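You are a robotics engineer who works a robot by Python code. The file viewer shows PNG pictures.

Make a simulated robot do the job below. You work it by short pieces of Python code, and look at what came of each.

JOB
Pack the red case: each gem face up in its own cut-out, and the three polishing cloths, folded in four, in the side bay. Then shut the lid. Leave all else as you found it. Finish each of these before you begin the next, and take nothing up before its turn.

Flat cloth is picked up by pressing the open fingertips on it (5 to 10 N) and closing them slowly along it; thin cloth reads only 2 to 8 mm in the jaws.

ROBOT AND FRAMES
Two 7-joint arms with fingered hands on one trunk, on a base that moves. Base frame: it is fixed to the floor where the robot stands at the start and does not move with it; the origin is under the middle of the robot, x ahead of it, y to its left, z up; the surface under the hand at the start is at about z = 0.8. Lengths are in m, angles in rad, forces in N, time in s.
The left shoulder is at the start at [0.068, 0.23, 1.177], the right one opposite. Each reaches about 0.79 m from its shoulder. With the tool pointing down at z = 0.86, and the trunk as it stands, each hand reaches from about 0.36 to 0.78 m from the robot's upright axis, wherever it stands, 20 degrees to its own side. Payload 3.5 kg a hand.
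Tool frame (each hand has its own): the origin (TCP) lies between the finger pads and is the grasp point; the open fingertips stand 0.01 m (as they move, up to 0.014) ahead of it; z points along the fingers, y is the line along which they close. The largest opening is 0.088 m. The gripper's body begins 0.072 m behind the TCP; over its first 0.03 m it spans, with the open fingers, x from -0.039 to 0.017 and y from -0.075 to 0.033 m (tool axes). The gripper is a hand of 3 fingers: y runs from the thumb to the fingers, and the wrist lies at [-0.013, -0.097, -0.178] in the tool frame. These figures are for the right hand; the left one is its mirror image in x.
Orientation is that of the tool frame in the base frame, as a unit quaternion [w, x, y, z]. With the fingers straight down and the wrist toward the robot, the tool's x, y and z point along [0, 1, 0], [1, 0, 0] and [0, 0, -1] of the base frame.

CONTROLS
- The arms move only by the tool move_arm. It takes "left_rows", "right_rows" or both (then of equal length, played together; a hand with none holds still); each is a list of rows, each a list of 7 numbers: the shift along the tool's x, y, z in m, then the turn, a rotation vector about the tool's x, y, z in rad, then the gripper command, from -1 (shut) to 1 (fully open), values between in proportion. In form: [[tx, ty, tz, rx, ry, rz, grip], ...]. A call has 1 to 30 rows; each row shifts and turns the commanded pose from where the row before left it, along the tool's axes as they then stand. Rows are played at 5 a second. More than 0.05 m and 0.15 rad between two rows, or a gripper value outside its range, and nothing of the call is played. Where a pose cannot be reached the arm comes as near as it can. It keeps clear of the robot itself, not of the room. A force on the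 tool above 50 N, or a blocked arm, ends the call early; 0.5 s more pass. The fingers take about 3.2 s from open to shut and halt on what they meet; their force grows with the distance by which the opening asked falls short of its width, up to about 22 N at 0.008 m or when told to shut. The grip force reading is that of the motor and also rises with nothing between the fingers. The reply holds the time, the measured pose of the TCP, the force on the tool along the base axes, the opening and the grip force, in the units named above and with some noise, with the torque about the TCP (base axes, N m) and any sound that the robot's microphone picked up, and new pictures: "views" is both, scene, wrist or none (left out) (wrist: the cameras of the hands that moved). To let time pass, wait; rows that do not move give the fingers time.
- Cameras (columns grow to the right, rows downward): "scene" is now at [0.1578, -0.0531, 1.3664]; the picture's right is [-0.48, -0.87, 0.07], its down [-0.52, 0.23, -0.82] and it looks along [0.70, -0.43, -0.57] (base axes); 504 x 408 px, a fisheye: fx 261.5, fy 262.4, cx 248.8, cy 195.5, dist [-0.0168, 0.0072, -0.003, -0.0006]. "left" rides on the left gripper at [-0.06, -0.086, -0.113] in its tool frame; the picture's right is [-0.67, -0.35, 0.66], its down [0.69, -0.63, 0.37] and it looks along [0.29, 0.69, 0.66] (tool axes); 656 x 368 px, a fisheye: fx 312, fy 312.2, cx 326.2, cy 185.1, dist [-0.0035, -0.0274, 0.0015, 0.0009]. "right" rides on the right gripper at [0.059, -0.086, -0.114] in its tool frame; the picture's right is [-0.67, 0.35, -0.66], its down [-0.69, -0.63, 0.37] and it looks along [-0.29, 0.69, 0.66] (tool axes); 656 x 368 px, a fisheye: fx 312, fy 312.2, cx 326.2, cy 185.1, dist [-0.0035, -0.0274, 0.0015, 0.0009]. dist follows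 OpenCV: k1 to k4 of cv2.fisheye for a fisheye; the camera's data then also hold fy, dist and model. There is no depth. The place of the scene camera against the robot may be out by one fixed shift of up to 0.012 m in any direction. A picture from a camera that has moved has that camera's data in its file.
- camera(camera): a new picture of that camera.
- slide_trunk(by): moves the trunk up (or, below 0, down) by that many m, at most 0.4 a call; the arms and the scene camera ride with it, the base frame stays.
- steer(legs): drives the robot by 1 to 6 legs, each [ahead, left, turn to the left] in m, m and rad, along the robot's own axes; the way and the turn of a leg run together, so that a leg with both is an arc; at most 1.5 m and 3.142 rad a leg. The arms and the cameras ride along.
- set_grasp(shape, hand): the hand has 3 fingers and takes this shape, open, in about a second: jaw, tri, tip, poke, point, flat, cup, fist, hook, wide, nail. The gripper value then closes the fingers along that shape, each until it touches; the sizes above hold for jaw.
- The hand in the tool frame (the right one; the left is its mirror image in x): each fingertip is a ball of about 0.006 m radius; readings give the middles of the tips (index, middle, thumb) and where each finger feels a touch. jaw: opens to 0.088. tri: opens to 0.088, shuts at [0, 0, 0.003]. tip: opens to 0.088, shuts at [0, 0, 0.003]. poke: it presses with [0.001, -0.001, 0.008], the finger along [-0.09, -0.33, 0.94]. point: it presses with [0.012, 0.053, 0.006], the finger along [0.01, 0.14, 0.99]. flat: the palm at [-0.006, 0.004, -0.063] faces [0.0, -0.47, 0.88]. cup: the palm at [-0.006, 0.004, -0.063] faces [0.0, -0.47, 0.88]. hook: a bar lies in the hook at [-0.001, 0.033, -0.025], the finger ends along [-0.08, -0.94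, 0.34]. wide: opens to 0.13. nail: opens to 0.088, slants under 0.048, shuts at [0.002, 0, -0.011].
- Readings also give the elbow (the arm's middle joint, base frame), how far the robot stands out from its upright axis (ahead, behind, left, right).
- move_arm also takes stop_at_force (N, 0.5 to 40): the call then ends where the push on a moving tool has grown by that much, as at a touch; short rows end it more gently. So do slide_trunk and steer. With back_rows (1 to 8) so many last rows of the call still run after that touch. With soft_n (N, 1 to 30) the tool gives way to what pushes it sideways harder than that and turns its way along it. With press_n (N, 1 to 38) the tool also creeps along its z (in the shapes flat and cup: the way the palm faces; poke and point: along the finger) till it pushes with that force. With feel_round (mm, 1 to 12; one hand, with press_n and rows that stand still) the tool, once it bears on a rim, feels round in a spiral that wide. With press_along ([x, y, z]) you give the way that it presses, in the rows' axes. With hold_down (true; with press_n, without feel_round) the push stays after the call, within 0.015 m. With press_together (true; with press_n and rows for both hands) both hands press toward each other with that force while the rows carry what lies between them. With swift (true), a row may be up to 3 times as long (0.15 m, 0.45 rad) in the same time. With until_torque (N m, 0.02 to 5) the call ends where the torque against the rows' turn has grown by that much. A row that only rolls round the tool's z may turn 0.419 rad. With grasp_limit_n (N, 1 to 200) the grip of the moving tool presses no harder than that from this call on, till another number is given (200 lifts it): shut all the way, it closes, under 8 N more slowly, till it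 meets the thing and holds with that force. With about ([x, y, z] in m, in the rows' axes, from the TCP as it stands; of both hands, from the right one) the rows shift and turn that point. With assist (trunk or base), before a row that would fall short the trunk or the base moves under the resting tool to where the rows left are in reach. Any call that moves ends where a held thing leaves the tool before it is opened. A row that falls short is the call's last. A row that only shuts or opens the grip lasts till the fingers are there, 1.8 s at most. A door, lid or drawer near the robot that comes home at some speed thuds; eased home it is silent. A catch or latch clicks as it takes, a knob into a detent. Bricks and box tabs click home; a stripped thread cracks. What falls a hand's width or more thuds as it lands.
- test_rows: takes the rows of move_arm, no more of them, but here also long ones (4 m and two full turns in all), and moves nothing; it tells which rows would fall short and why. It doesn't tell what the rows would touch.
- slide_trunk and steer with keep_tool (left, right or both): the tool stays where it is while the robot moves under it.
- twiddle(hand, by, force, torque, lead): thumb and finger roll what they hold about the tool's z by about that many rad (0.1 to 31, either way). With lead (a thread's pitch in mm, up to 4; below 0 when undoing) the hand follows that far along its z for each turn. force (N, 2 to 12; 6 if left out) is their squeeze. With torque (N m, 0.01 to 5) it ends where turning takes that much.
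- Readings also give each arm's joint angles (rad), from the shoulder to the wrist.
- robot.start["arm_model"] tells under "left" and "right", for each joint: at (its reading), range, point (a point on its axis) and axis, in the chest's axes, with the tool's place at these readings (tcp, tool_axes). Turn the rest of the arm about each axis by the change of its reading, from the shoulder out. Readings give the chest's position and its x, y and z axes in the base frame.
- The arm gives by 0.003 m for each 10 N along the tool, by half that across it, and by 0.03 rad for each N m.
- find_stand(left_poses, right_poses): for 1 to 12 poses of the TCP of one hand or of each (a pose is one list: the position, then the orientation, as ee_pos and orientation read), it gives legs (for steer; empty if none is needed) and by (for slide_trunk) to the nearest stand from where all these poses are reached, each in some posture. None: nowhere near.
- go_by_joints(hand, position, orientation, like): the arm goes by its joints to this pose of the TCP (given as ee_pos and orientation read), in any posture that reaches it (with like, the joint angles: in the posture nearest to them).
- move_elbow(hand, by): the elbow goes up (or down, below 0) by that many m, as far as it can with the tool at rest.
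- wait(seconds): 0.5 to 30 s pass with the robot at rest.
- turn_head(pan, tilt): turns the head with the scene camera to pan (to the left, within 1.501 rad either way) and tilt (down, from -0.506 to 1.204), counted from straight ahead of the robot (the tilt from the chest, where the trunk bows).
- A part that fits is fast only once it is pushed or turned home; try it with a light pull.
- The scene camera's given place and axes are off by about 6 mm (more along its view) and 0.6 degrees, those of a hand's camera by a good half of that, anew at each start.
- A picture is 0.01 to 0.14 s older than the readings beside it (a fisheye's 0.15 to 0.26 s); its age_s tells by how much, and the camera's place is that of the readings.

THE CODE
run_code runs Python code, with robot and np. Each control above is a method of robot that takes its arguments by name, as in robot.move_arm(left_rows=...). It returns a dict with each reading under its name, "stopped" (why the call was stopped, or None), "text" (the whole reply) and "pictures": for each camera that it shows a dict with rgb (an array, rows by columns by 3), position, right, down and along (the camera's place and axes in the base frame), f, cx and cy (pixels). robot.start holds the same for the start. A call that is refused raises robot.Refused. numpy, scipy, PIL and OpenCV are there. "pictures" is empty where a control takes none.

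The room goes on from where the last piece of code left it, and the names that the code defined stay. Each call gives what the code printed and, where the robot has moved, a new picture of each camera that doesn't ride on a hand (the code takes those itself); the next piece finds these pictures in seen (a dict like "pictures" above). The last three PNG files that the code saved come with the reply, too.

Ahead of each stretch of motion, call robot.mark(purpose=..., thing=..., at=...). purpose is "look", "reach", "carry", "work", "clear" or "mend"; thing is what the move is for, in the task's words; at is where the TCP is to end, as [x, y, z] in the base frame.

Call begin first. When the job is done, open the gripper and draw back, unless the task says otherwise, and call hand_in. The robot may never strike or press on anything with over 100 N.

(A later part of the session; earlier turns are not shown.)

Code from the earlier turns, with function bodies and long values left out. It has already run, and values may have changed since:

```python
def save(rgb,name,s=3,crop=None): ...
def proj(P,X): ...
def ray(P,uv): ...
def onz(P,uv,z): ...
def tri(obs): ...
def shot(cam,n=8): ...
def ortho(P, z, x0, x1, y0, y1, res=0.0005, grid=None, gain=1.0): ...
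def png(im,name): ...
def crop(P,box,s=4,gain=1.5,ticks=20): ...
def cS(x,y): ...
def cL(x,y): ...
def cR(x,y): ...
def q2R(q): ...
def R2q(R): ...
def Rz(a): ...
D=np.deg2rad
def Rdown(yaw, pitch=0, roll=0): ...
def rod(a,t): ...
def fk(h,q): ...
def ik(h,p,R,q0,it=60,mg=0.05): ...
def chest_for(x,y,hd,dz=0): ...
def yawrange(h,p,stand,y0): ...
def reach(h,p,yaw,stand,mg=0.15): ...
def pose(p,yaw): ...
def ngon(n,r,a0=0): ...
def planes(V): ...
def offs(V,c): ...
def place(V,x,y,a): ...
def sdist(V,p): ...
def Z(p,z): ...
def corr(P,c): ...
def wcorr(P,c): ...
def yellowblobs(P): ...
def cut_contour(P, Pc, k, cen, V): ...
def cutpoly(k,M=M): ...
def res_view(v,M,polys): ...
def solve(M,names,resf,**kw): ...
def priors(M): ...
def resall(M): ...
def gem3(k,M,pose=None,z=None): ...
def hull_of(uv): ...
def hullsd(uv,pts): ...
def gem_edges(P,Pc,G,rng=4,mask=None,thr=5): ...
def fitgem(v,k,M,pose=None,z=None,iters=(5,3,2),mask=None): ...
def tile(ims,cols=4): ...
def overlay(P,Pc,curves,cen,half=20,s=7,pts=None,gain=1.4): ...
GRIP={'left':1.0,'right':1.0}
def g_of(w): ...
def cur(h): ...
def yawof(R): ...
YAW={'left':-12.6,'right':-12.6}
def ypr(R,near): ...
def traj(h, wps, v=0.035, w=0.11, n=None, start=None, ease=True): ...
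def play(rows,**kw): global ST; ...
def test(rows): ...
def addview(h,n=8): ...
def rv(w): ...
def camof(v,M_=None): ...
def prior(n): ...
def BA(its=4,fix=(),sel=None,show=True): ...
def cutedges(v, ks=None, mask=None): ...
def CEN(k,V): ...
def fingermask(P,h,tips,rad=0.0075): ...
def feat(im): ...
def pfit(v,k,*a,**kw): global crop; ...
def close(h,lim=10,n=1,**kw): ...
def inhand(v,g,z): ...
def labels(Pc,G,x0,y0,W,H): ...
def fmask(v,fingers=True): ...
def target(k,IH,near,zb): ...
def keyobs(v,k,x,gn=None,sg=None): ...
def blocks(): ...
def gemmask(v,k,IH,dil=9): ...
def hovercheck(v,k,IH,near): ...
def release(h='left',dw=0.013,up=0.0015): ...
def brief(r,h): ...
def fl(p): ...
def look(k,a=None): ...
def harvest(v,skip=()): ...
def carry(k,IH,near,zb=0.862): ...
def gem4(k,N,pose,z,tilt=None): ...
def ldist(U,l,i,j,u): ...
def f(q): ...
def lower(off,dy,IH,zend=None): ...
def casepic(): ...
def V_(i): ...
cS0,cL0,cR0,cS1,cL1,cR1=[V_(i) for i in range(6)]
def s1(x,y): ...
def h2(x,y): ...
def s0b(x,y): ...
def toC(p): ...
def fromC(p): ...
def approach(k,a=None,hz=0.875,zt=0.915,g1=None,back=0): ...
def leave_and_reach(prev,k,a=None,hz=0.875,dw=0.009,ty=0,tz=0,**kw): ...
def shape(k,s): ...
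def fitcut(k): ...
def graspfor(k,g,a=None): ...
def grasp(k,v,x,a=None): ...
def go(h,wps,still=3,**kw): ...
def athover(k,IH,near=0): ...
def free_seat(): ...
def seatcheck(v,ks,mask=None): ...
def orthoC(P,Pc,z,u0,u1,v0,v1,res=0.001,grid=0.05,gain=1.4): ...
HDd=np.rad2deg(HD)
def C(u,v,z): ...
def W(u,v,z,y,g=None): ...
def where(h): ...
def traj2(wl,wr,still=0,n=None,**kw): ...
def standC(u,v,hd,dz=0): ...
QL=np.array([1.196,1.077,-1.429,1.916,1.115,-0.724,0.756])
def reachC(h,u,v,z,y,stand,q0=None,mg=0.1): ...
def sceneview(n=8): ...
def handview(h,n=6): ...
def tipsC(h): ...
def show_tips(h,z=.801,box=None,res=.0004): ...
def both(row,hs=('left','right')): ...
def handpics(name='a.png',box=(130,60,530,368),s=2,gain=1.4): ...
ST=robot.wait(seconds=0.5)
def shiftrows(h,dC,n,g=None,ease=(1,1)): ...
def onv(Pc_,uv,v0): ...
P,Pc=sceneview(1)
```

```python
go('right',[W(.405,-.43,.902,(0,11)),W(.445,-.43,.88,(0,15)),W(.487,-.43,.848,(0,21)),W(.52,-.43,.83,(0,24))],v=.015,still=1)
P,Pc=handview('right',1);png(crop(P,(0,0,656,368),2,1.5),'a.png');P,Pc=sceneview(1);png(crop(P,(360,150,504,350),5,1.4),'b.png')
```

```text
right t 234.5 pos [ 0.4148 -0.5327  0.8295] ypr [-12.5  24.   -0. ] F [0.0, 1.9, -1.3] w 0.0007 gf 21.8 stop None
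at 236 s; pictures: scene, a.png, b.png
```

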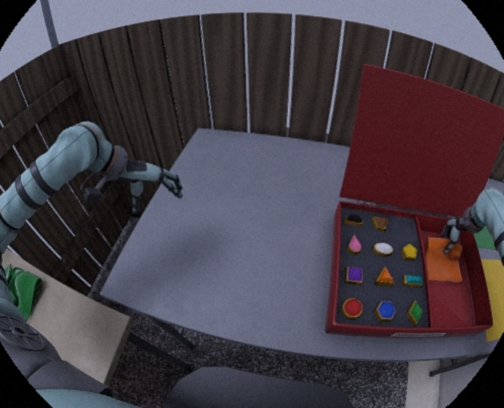

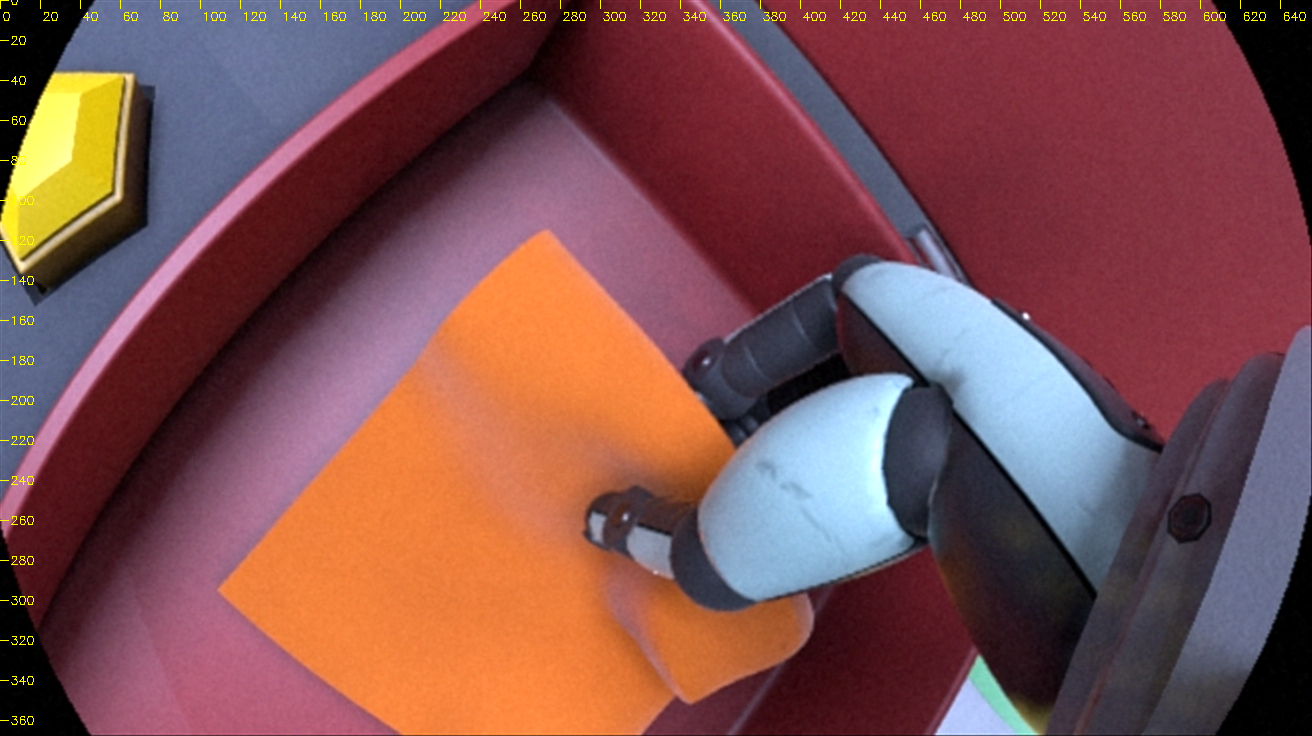

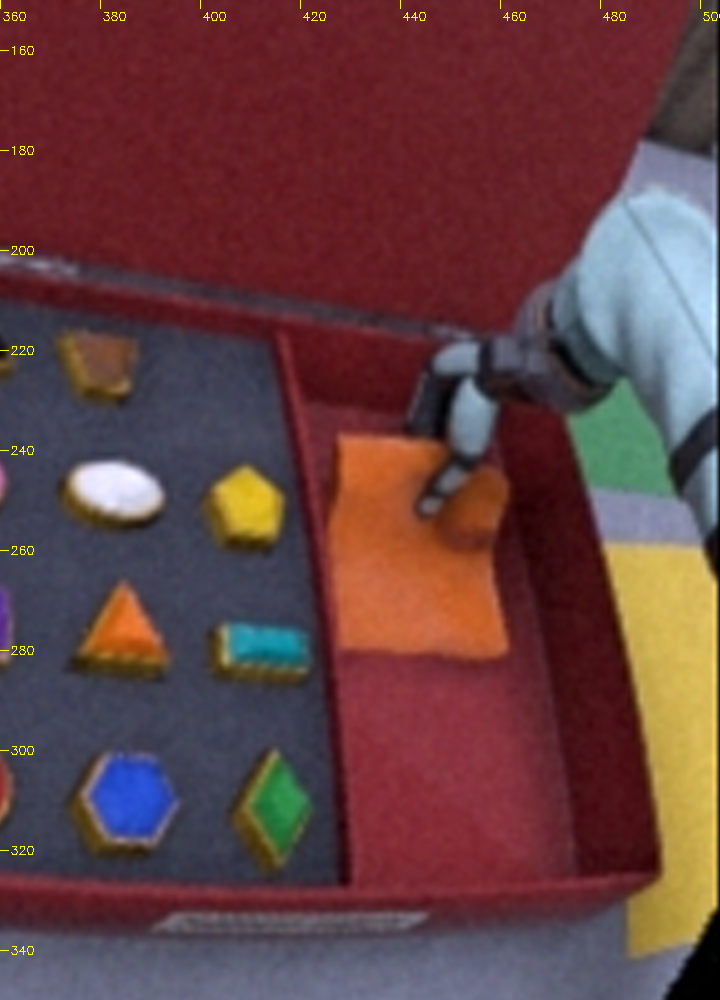

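```python
robot.mark(purpose='clear',thing='orange polishing cloth',at=fl(C(.5,-.43,.93)))
play(both([[0,0,0,0,0,0,g_of(.03)]],['right']))
rows,B=traj('right',[W(.526,-.43,.830,(0,13),g_of(.05)),W(.530,-.43,.833,(0,3),g_of(.06))],n=6,ease=False)
r=play({'right':rows},stop_at_force=6)
go('right',[W(.53,-.43,.87,(0,2)),W(.49,-.43,.93,(0,0))],v=.025,still=3)
P,Pc=handview('right',2);png(crop(P,(0,0,656,368),2,1.5),'a.png');P,Pc=sceneview(3);png(orthoC(P,Pc,.812,.26,.64,-.58,-.28,.0004,.02),'b.png')
```

```text
right t 237.0 pos [ 0.4145 -0.5329  0.8295] ypr [-12.6  23.9  -0.1] F [-0.1, 1.7, -1.1] w 0.0306 gf 0.0 stop None
right t 238.7 pos [ 0.4242 -0.5346  0.833 ] ypr [-12.6   2.9   0. ] F [-0.2, 0.3, -3.0] w 0.0584 gf 0.0 stop None
right t 240.5 pos [ 0.3861 -0.5253  0.9302] ypr [-12.7   0.3   0.2] F [-0.5, 1.6, -2.1] w 0.0587 gf 0.2 stop None
at 241 s; pictures: scene, a.png, b.png
```

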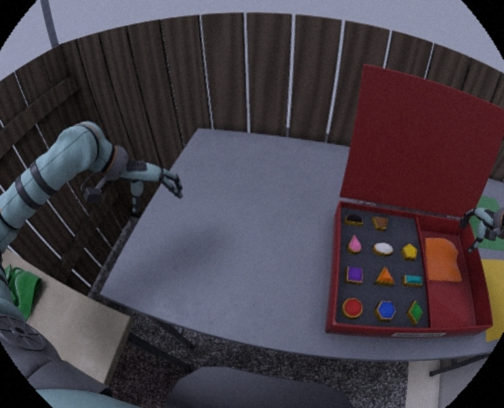

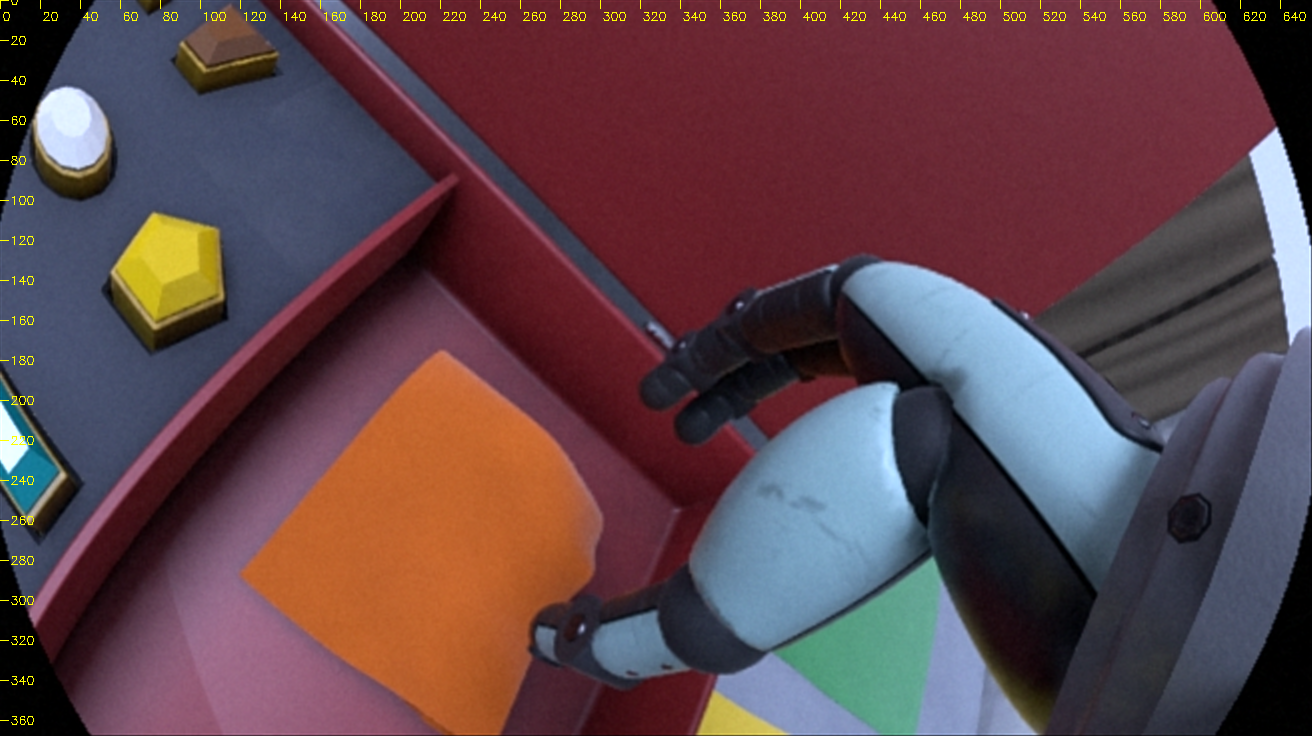

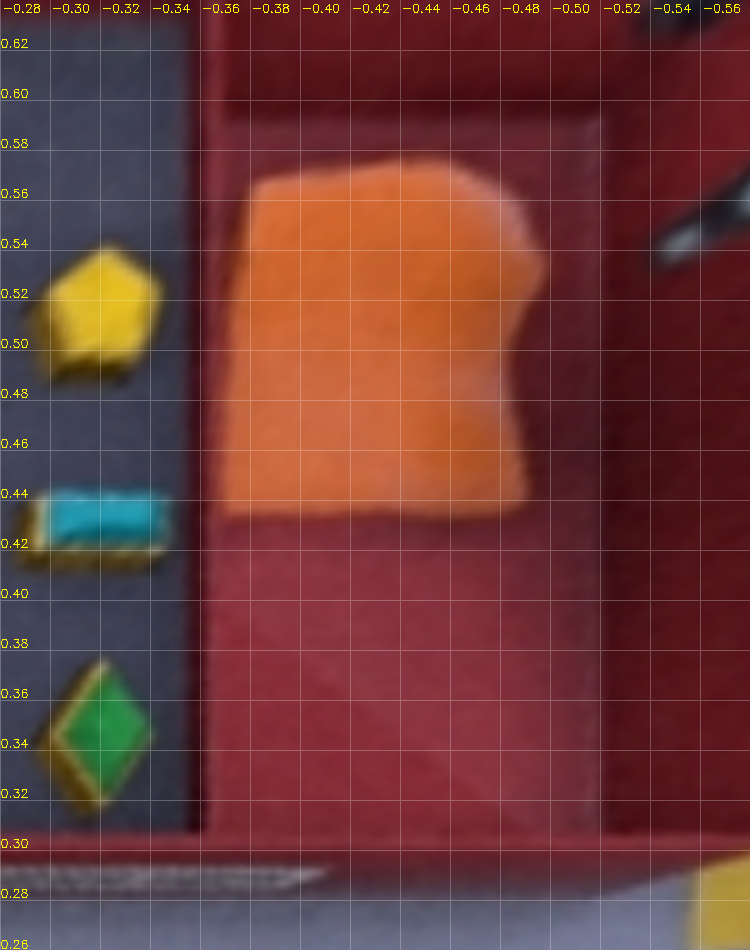

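```python
Ps,Pcs=P,Pc;Pr,Pcr=handview('right',6)
for nm,(ur,uvs) in dict(fl=((441,350),(.566,-.382)),nl=((240,574),(.435,-.371)),bulge=((602,522),(.538,-.498)),far=((555,440),(.575,-.455))).items():
    X,e=tri([(Pcr,np.array(ur)/2),(Pcs,proj(Pcs,C(*uvs,.812)))]);print(nm,toC(X),e)
png(crop(Pr,(100,150,340,368),5,1.8),'a.png');png(crop(Ps,(410,220,490,300),12,1.6),'b.png')
# wall: its foot on the floor and its corner with the fence
print('wall foot',[toC(onz(cS1,s1(*u),0.)).round(3) for u in[(1257,1030),(1254,1200)]],[toC(onz(cR1,h2(*u),0.)).round(3) for u in[(420,680),(400,715)]])
print('table right edge',[toC(onz(cS0,s0b(*u),.801)).round(3) for u in[(1155,772),(742,356)]])
X,e=tri([(cS0,np.array([1199,275])/3),(cR1,h2(947,272))]);print('fence top at wall',toC(X),e)
```

```text
fl [ 0.5602 -0.3777  0.8176] [array([ 0.7, -1. ]), array([0. , 0.4])]
nl [ 0.4349 -0.3723  0.8107] [array([ 0.1, -1.2]), array([0.2, 0.3])]
bulge [ 0.5248 -0.4702  0.8423] [array([-4.2,  9.2]), array([-0.4, -2.9])]
far [ 0.5579 -0.4381  0.831 ] [array([ 0.7, -1.2]), array([0. , 0.4])]
wall foot [array([ 0.407, -0.999,  0.   ]), array([ 0.074, -1.011,  0.   ])] [array([ 0.348, -0.982,  0.   ]), array([ 0.256, -0.982,  0.   ])]
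table right edge [array([ 0.234, -0.967,  0.801]), array([ 0.95 , -0.965,  0.801])]
fence top at wall [ 0.8575 -0.8893  1.1902] [array([ 2.3, 18.8]), array([ 20.7, -21.6])]
at 241 s; pictures: a.png, b.png
```

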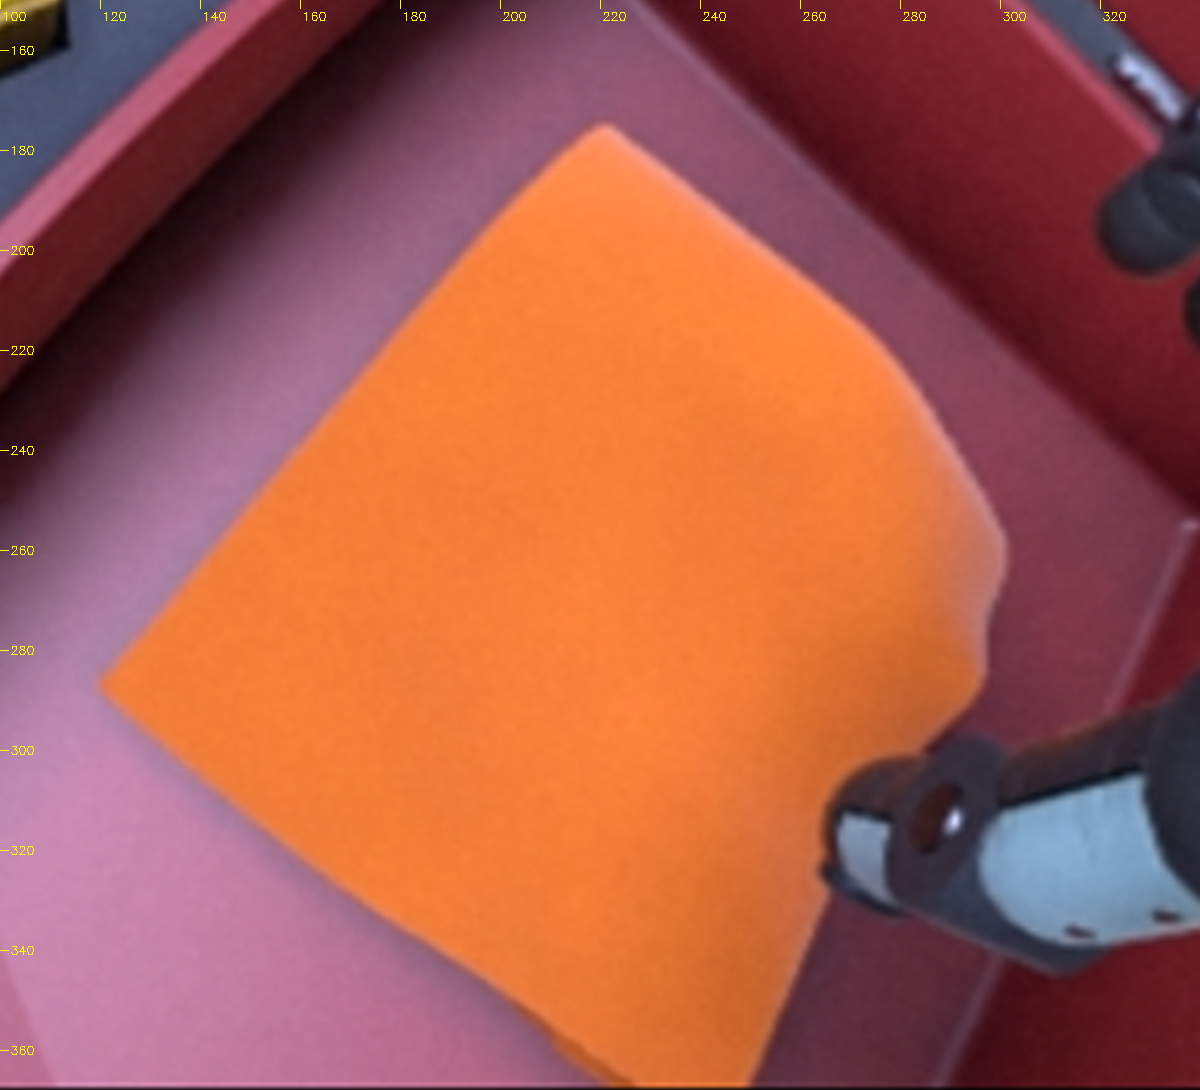

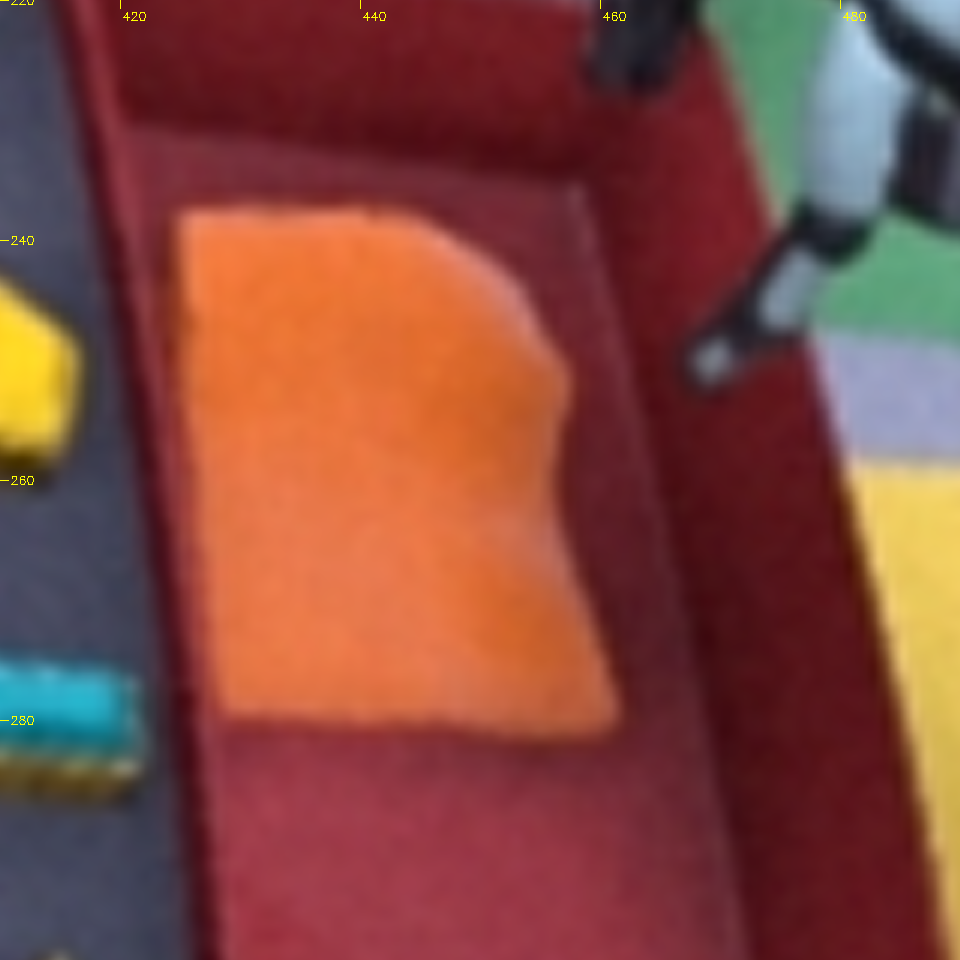

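```python
Pl,Pcl=handview('left',2)
o=toC(Pcl['position'])
for u in[(603,20),(607,60),(620,100),(640,122)]:
    d=toC(ray(Pcl,np.array(u,float)));print(u,[(o+d*(vv-o[1])/d[1]).round(3) for vv in(-.1,0.0,0.1)])
png(crop(Pl,(456,0,656,300),3,2),'a.png')
QS=np.array([1.05,.85,-1.0,1.8,1.3,-1.2,.9])
def chain(h,ps,st_,mg=.12):
    out=[];q=QS
    for p in ps:
        best=None
        for q0 in(q,QS,QL):
            e,qq,pts=reachC(h,*p,standC(*st_),q0,mg)
            if best is None or e<best[0]:best=(e,qq,pts)
            if e<1e-3:break
        q=best[1];out.append(best)
    return out
planA={'left':[(.391,-.60,.809,-6),(.36,-.60,.925,(-6,10)),(.46,-.6,.823,(-6,25)),(.50,-.6,.84,(-6,20)),(.44,-.703,.81,-90),(.44,-.7,.98,-80),(.31,-.43,.99,0),(.31,-.43,.9,(0,10)),(.5,-.43,.83,(0,20)),(.585,-.70,.81,-65),(.29,-.70,.81,-65)],
 'right':[(.391,-.806,.809,6),(.36,-.806,.925,(6,10)),(.46,-.806,.823,(6,25)),(.50,-.806,.84,(6,20))]}
planB={'left':[(.494,-.703,.809,-96),(.494,-.66,.925,(-96,10)),(.494,-.76,.823,(-96,25)),(.494,-.80,.84,(-96,20)),(.585,-.70,.81,-65),(.29,-.70,.81,-65)],
 'right':[(.288,-.703,.809,-84),(.288,-.66,.925,(-84,10)),(.288,-.76,.823,(-84,25)),(.288,-.8,.84,(-84,20)),(.391,-.74,.81,0),(.391,-.72,.98,0),(.31,-.43,.99,0),(.31,-.43,.9,(0,10)),(.5,-.43,.83,(0,20))]}
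for nm,plan,sts in(('A',planA,[(-.04,-.36,-15),(-.04,-.36,-30),(-.06,-.38,-40),(-.03,-.38,-40),(-.06,-.36,-25)]),('B',planB,[(-.04,-.36,-30),(-.04,-.38,-45),(-.04,-.42,-60),(-.06,-.33,-45),(-.04,-.30,-45)])):
    for st_ in sts:
        print(nm,st_,{h:[(i,round(e,3)) for i,(e,q,pts) in enumerate(chain(h,plan[h],st_)) if e>1e-3] for h in plan})
```

```text
(603, 20) [array([ 0.158, -0.1  ,  0.698]), array([0.2  , 0.   , 0.789]), array([0.242, 0.1  , 0.881])]
(607, 60) [array([ 0.156, -0.1  ,  0.596]), array([0.198, 0.   , 0.712]), array([0.241, 0.1  , 0.828])]
(620, 100) [array([ 0.116, -0.1  ,  0.459]), array([0.168, 0.   , 0.608]), array([0.22 , 0.1  , 0.757])]
(640, 122) [array([ 0.036, -0.1  ,  0.351]), array([0.108, 0.   , 0.526]), array([0.179, 0.1  , 0.701])]
A (-0.04, -0.36, -15) {'left': [(4, np.float64(0.014)), (9, np.float64(0.092))], 'right': []}
A (-0.04, -0.36, -30) {'left': [(6, np.float64(0.024)), (7, np.float64(0.035)), (9, np.float64(0.018))], 'right': [(2, np.float64(0.007)), (3, np.float64(0.023))]}
A (-0.06, -0.38, -40) {'left': [(6, np.float64(0.068)), (7, np.float64(0.051))], 'right': [(2, np.float64(0.057)), (3, np.float64(0.074))]}
A (-0.03, -0.38, -40) {'left': [(6, np.float64(0.075)), (7, np.float64(0.065))], 'right': [(2, np.float64(0.029)), (3, np.float64(0.048))]}
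A (-0.06, -0.36, -25) {'left': [(6, np.float64(0.001)), (7, np.float64(0.01)), (9, np.float64(0.147))], 'right': [(2, np.float64(0.006)), (3, np.float64(0.022))]}
B (-0.04, -0.36, -30) {'left': [(2, np.float64(0.08)), (3, np.float64(0.098)), (4, np.float64(0.018))], 'right': [(0, np.float64(0.021)), (8, np.float64(0.008))]}
B (-0.04, -0.38, -45) {'left': [(2, np.float64(0.008)), (3, np.float64(0.022))], 'right': [(8, np.float64(0.094))]}
B (-0.04, -0.42, -60) {'left': [], 'right': [(7, np.float64(0.008)), (8, np.float64(0.246))]}
B (-0.06, -0.33, -45) {'left': [(2, np.float64(0.056)), (3, np.float64(0.072))], 'right': [(8, np.float64(0.084))]}
B (-0.04, -0.3, -45) {'left': [(2, np.float64(0.069)), (3, np.float64(0.086))], 'right': [(8, np.float64(0.051))]}
at 241 s; pictures: a.png
```

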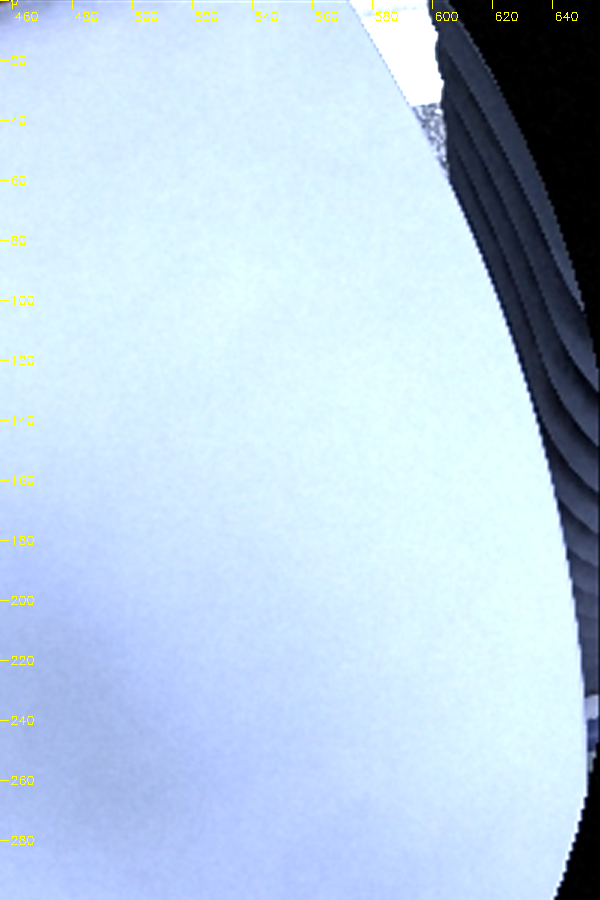

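```python
planA={'left':[(.391,-.60,.809,-6),(.335,-.60,.925,(-6,10)),(.43,-.6,.823,(-6,25)),(.47,-.6,.84,(-6,20)),(.545,-.60,.812,(-40,4)),(.285,-.60,.812,(-40,4)),(.43,-.60,.809,-6)],
 'right':[(.391,-.806,.809,6),(.335,-.806,.925,(6,10)),(.43,-.806,.823,(6,25)),(.47,-.806,.84,(6,20)),(.41,-.703,.81,90),(.41,-.7,.98,70),(.33,-.43,.99,(0,8)),(.33,-.43,.9,(0,10)),(.5,-.43,.84,(0,24)),(.535,-.775,.812,(0,4)),(.275,-.775,.812,(0,4))]}
for st_ in[(-.04,-.365,-20),(-.04,-.365,-15),(-.03,-.365,-17),(-.04,-.36,-12)]:
    print(st_,{h:[(i,round(e,3)) for i,(e,q,pts) in enumerate(chain(h,planA[h],st_)) if e>1e-3] for h in planA},[pts[3][1].round(2) for e,q,pts in chain('right',planA['right'],st_)])
```

```text
(-0.04, -0.365, -20) {'left': [], 'right': []} [np.float64(-0.88), np.float64(-0.91), np.float64(-0.83), np.float64(-0.81), np.float64(-0.81), np.float64(-0.86), np.float64(-0.73), np.float64(-0.73), np.float64(-0.6), np.float64(-0.79), np.float64(-0.91)]
(-0.04, -0.365, -15) {'left': [], 'right': []} [np.float64(-0.89), np.float64(-0.91), np.float64(-0.85), np.float64(-0.83), np.float64(-0.82), np.float64(-0.87), np.float64(-0.73), np.float64(-0.73), np.float64(-0.62), np.float64(-0.82), np.float64(-0.91)]
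(-0.03, -0.365, -17) {'left': [], 'right': []} [np.float64(-0.89), np.float64(-0.91), np.float64(-0.85), np.float64(-0.84), np.float64(-0.83), np.float64(-0.87), np.float64(-0.73), np.float64(-0.73), np.float64(-0.63), np.float64(-0.82), np.float64(-0.91)]
(-0.04, -0.36, -12) {'left': [], 'right': []} [np.float64(-0.89), np.float64(-0.9), np.float64(-0.85), np.float64(-0.84), np.float64(-0.83), np.float64(-0.87), np.float64(-0.73), np.float64(-0.73), np.float64(-0.64), np.float64(-0.82), np.float64(-0.91)]
at 241 s; pictures: none, as the robot has not moved
```

```python
robot.mark(purpose='reach',thing='yellow polishing cloth',at=fl(C(.391,-.806,.811)))
go('right',[W(.495,-.29,.935,(24,0),1.)],still=0)
ub,vb,hb=-.04,-.352,-18
c0=toC(ST['chest position']);h0=np.rad2deg(np.arctan2(ST['chest axes'][0][1],ST['chest axes'][0][0]))-HDd;b0=c0[:2]-.0145*np.array([np.cos(D(h0)),np.sin(D(h0))]);print(b0,h0)
w_=D(hb-h0);d=(Rz(-D(h0)-w_/2)@np.r_[ub-b0[0],vb-b0[1],0])/np.sinc(w_/2/np.pi);print(d,w_)
ST=robot.steer(legs=[[float(d[0]),float(d[1]),float(w_)]]);print(ST['stopped']);YAW['left']+=hb;YAW['right']+=hb
robot.mark(purpose='look',thing='yellow and green polishing cloths',at=fl(cur('right')[0]))
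ST=robot.turn_head(pan=-0.2,tilt=0.75)
print(toC(ST['chest position']),ST['chest axes'][0],where('left'),where('right'),toC(ST['right_elbow']),ST['stands out'])
P,Pc=sceneview(6);png(orthoC(P,Pc,.801,.1,1.0,-1.1,-.1),'b.png');Pr,Pcr=handview('right');png(orthoC(Pr,Pcr,.801,.1,1.0,-1.1,-.1),'a.png')
```

```text
right t 242.0 pos [ 0.4209 -0.3902  0.9348] ypr [11.6  0.2 -0.5] F [-0.5, 0.5, -0.9] w 0.0835 gf 0.1 stop None
[-0.019  -0.0102] -0.33594618887008565
[ 0.0338 -0.3421  0.    ] -0.3082958982536696
None
[-0.0253 -0.3509  1.1533] [0.8533, -0.5027, -0.1381] (array([ 0.4795, -0.1978,  0.9605]), array([-67.7525,   0.2479,  -0.2089])) (array([ 0.3657, -0.7693,  0.9344]), array([ 6.3295,  0.221 , -0.4177])) [ 0.0016 -0.8764  1.053 ] [0.58, 0.25, 0.6, 0.57]
at 246 s; pictures: scene, b.png, a.png
```

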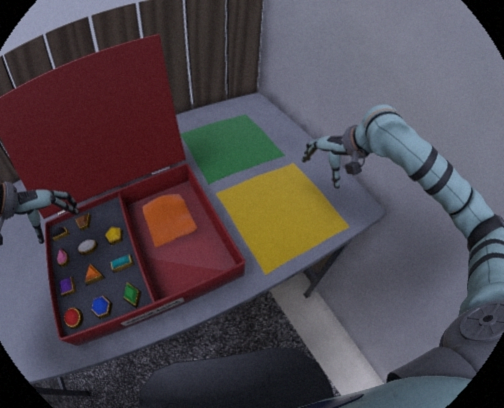

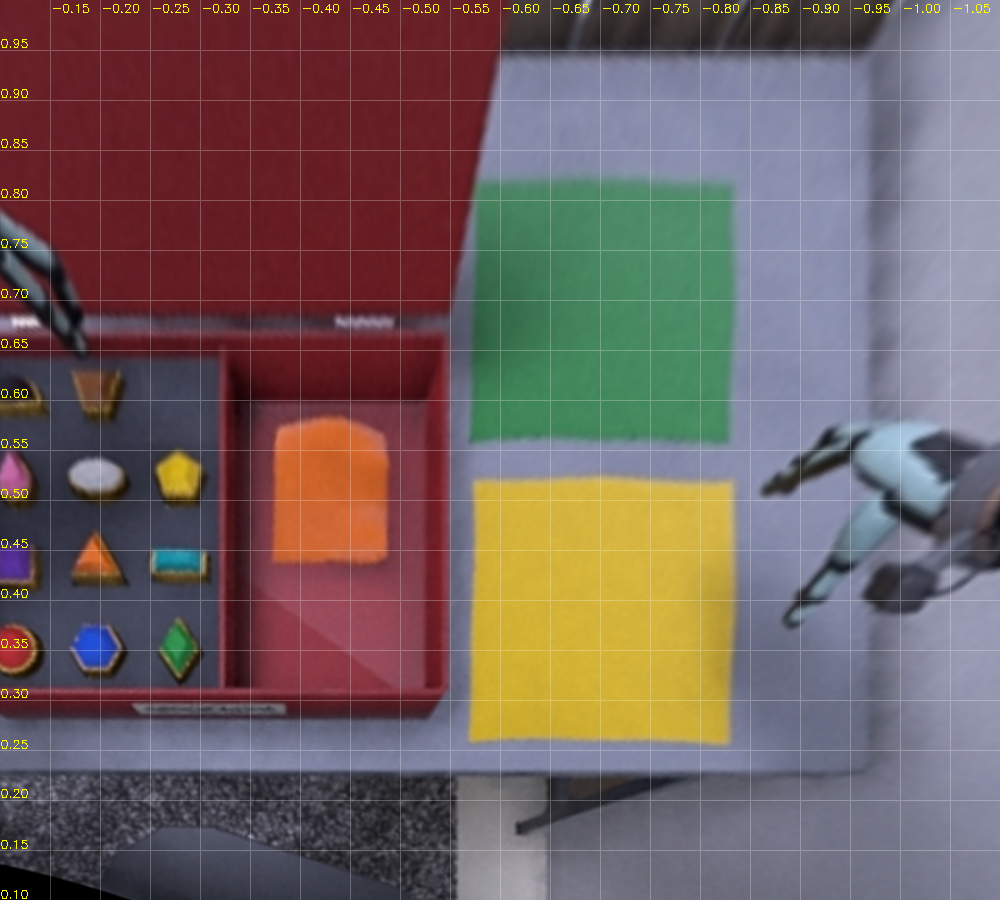

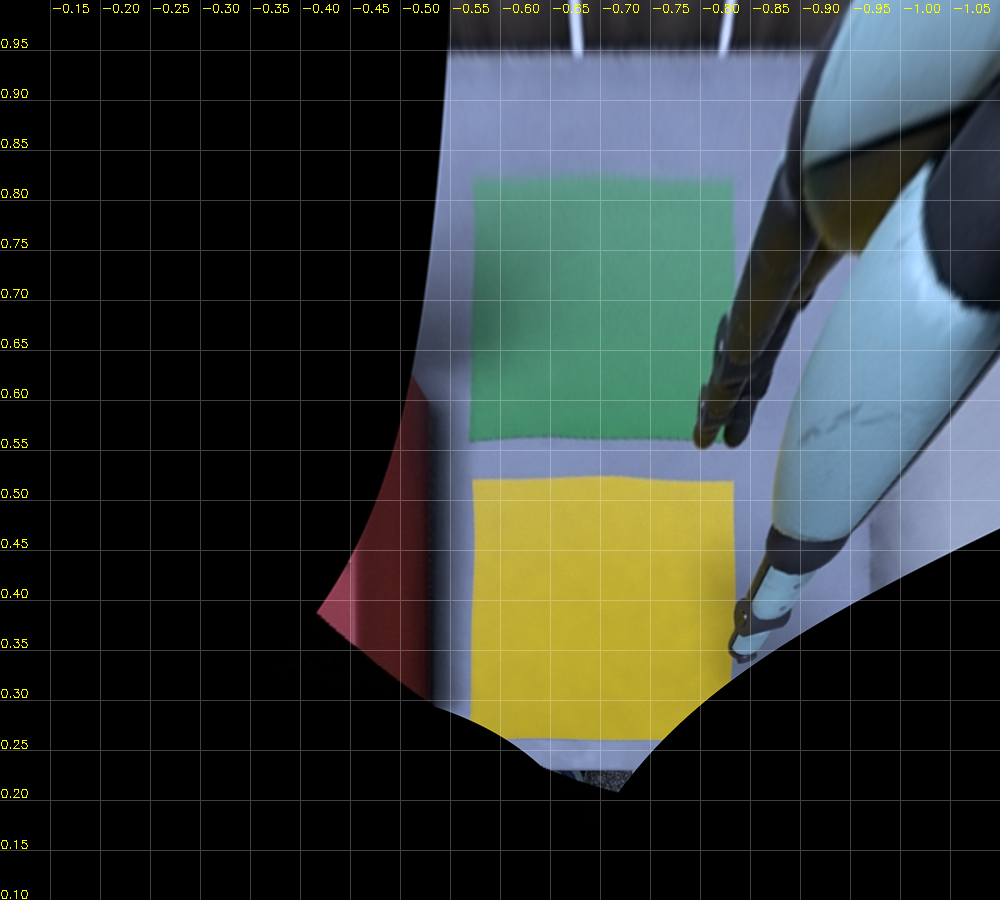

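```python
robot.mark(purpose='reach',thing='yellow polishing cloth',at=fl(C(.3905,-.601,.811)))
wl=[W(.42,-.50,.945,(-25,0),1.),W(.393,-.597,.89,(-8,-.5)),W(.3905,-.601,.816,(-6,-.7))]
wr=[W(.38,-.795,.90,(6,0),1.),W(.39,-.805,.86,(6,-.5)),W(.3905,-.806,.816,(6,-.7))]
rows,Ba,Bb=traj2(wl,wr);t=test(rows);print(len(rows['left']),t);assert t.startswith('every')
r=play(rows);print(where('left'),where('right'),toC(ST['right_elbow']))
def pinch(hs,name,at):
    robot.mark(purpose='work',thing=name,at=fl(at))
    r=play(both([[0,0,.002,0,0,0,1.]]+[[0,0,0,0,0,0,1.]]*4,hs),press_n=8)
    r=play(both([[0,0,0,0,0,0,g] for g in np.linspace(1,0,6)[1:]],hs),press_n=8)
    if r['stopped']:return r
    r=play(both([[0,0,0,0,0,0,-1.]]*2,hs),press_n=6);print([ST[h+'_fingertips'] for h in hs]);return r
r=pinch(('left','right'),'yellow polishing cloth',C(.3905,-.601,.809))
handpics(box=(130,0,530,368));P,Pc=sceneview(1);png(crop(P,(190,130,380,300),5,1.4),'b.png')
```

```text
17 every row is in reach
left fingertips at the last pose, as now bent (base frame): [[0.297, -0.692, 0.815], [0.302, -0.679, 0.814], [0.204, -0.655, 0.815]]
right fingertips at the last pose, as now bent (base frame): [[0.257, -0.872, 0.815], [0.256, -0.887, 0.813], [0.158, -0.865, 0.815]]
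left t 250.4 pos [ 0.2514 -0.6715  0.8167] ypr [-18.8  -0.5   0.2] F [-2.0, 0.7, -0.9] w 0.0858 gf 0.0 stop None
right t 250.4 pos [ 0.2073 -0.8711  0.8163] ypr [-6.6 -0.7 -0.2] F [0.7, 0.0, -1.0] w 0.0862 gf 0.0 stop None
(array([ 0.3907, -0.6012,  0.8167]), array([-6.3134, -0.5464,  0.1726])) (array([ 0.3908, -0.8056,  0.8163]), array([ 5.8462, -0.742 , -0.2004])) [ 0.0053 -0.8469  0.992 ]
left t 251.9 pos [ 0.251  -0.6711  0.8086] ypr [-18.8  -1.1   0.2] F [-2.1, 0.4, 8.4] w 0.0858 gf 0.1 stop None
right t 251.9 pos [ 0.2077 -0.8705  0.8084] ypr [-6.7 -1.1 -0.3] F [0.1, 0.2, 8.2] w 0.0874 gf 0.0 stop None
left t 255.0 pos [ 0.2516 -0.6719  0.8105] ypr [-18.4  -0.4  -0.3] F [0.0, 0.7, 0.9] w 0.0446 gf 0.1 stop stopped in row 5 (left hand): the held thing left the tool; the commanded pose is now the measured one
    ['stopped in row 5 (left hand): the held thing left the tool; the commanded pose is now the measured one']
right t 255.0 pos [ 0.2085 -0.8712  0.8097] ypr [-6.6 -0.8  0. ] F [0.0, 0.3, 0.3] w 0.0285 gf 5.2 stop stopped in row 5 (left hand): the held thing left the tool; the commanded pose is now the measured one
    ['stopped in row 5 (left hand): the held thing left the tool; the commanded pose is now the measured one']
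at 255 s; pictures: scene, a.png, b.png
```

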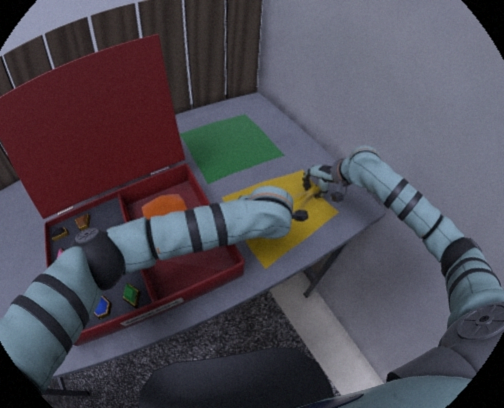

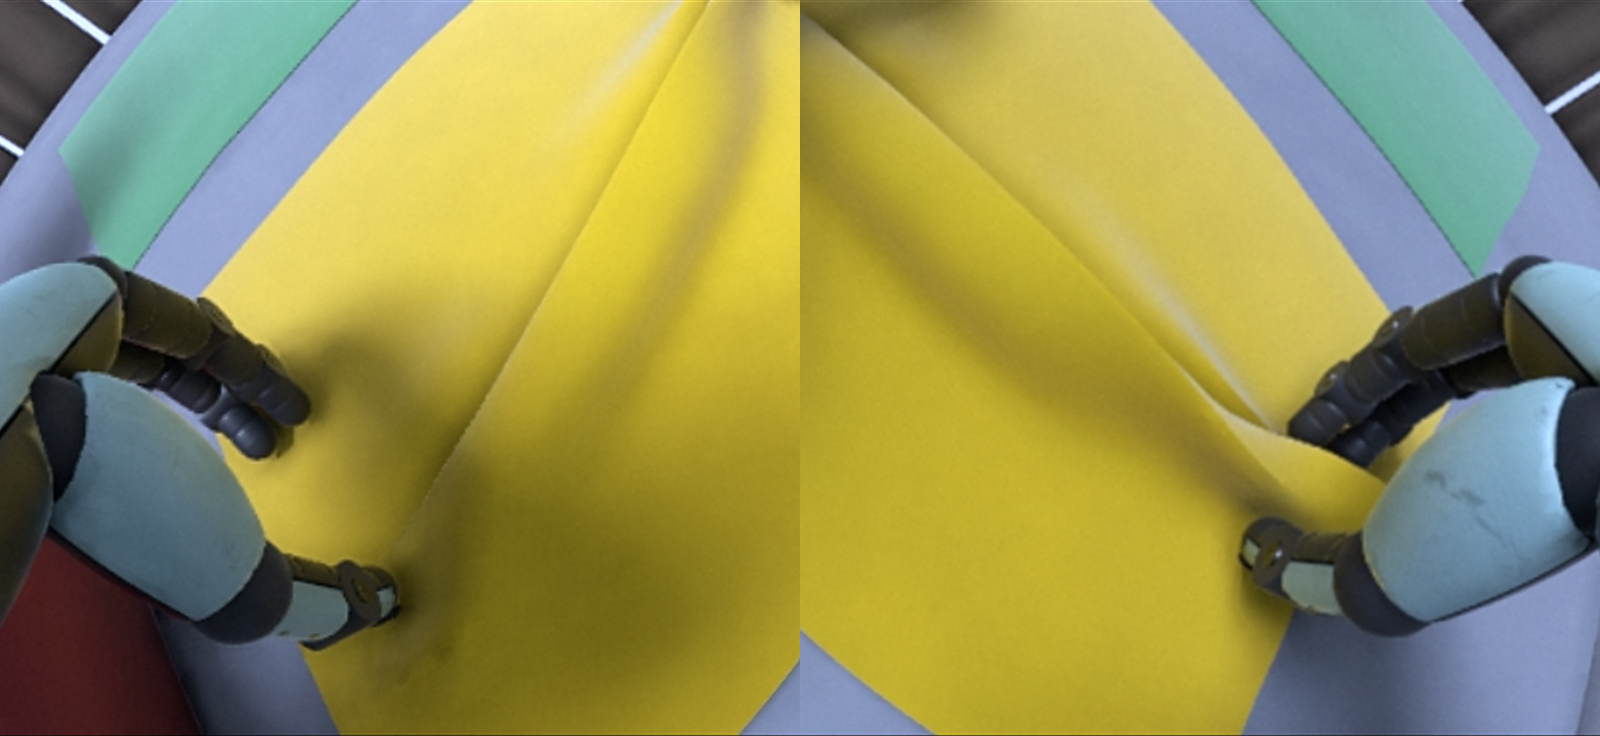

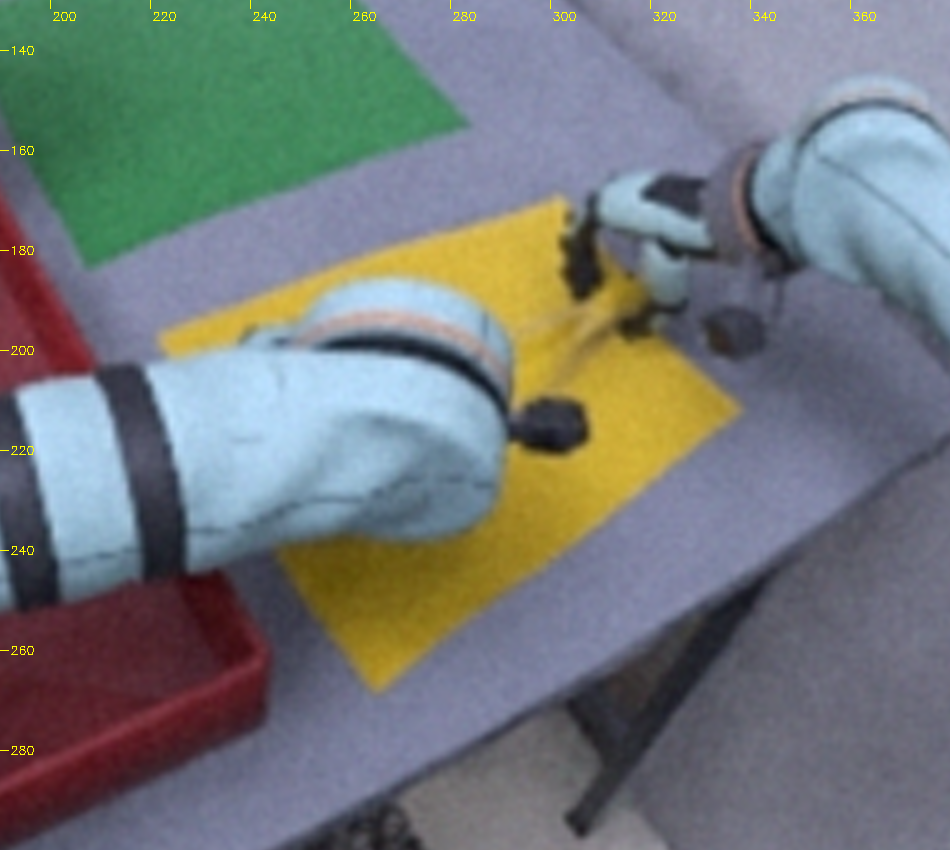

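```python
print(ST['left_fingertips'],ST['right_fingertips'],where('left'),where('right'))
a,_=show_tips('left',box=(.23,.57,-.88,-.52),res=.0005);b,_=show_tips('right',box=(.23,.57,-.88,-.52),res=.0005);png(tile([a,b],2),'a.png')
P,Pc=sceneview(3);png(orthoC(P,Pc,.802,.23,.57,-.88,-.52,.0005,.02),'b.png')
```

```text
[[-0.0056, 0.0279, 0.0042], [0.0092, 0.0274, 0.0032], [0.0002, -0.0312, 0.0022]] [[0.0048, 0.0199, 0.0028], [-0.0092, 0.0231, 0.0023], [0.0013, -0.0139, 0.001]] (array([ 0.391 , -0.6016,  0.8105]), array([-5.8988, -0.3718, -0.2682])) (array([ 0.392 , -0.8055,  0.8097]), array([ 5.8446, -0.8088,  0.047 ]))
at 255 s; pictures: a.png, b.png
```

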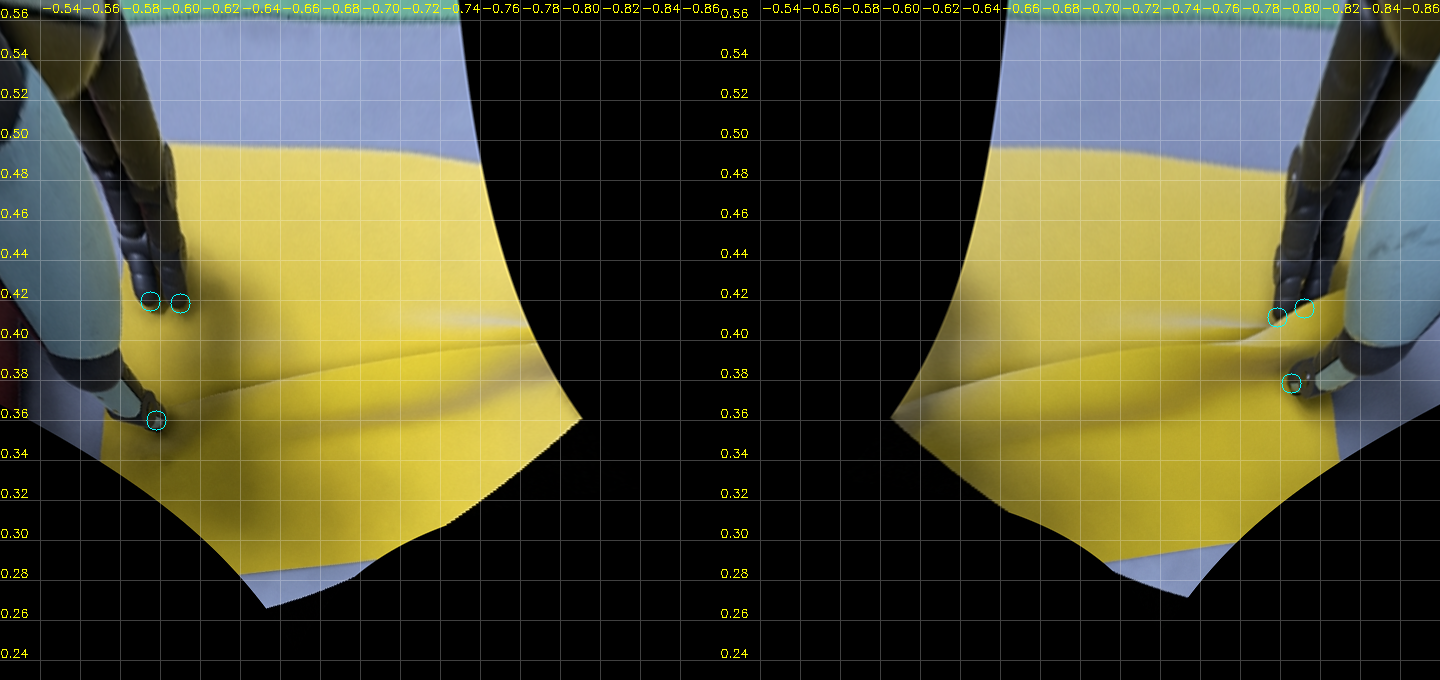

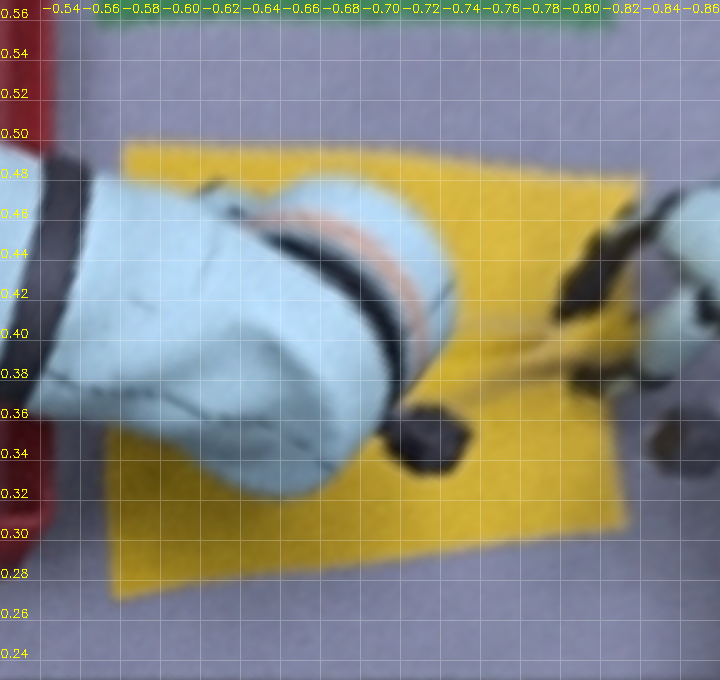

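```python
robot.mark(purpose='mend',thing='yellow polishing cloth',at=fl(C(.3905,-.601,.809)))
gl,gr=g_of(.0446),g_of(.028)
r=play({'left':[[0.,0,0,0,0,0,gl]]*2+[[0.,0,0,0,0,0,.5],[0.,0,0,0,0,0,1.]],'right':[[0.,0,0,0,0,0,gr]]*2+[[0.,0,0,0,0,0,-1.]]*2},press_n=5)
print(ST['left_fingertips'],ST['right_fingertips'])
handpics('b.png',box=(130,0,530,368))
a,_=show_tips('left',box=(.23,.57,-.88,-.52),res=.0005);P,Pc=sceneview(2);png(tile([a,orthoC(P,Pc,.802,.23,.57,-.88,-.52,.0005,.02)],2),'a.png')
```

```text
left t 259.7 pos [ 0.2513 -0.6711  0.81  ] ypr [-18.4  -0.5  -0.3] F [-0.9, 1.0, -0.2] w 0.0879 gf 0.0 stop None
right t 259.7 pos [ 0.2087 -0.871   0.811 ] ypr [-6.6 -0.9 -0. ] F [-2.0, 0.9, 5.7] w 0.0 gf 21.9 stop None
[[-0.0054, 0.0491, 0.0017], [0.009, 0.0507, 0.0037], [0.0002, -0.0501, 0.0009]] [[0.0045, 0.0023, 0.0033], [-0.0095, 0.0029, 0.0045], [0.0002, -0.0101, 0.0035]]
at 260 s; pictures: scene, b.png, a.png
```

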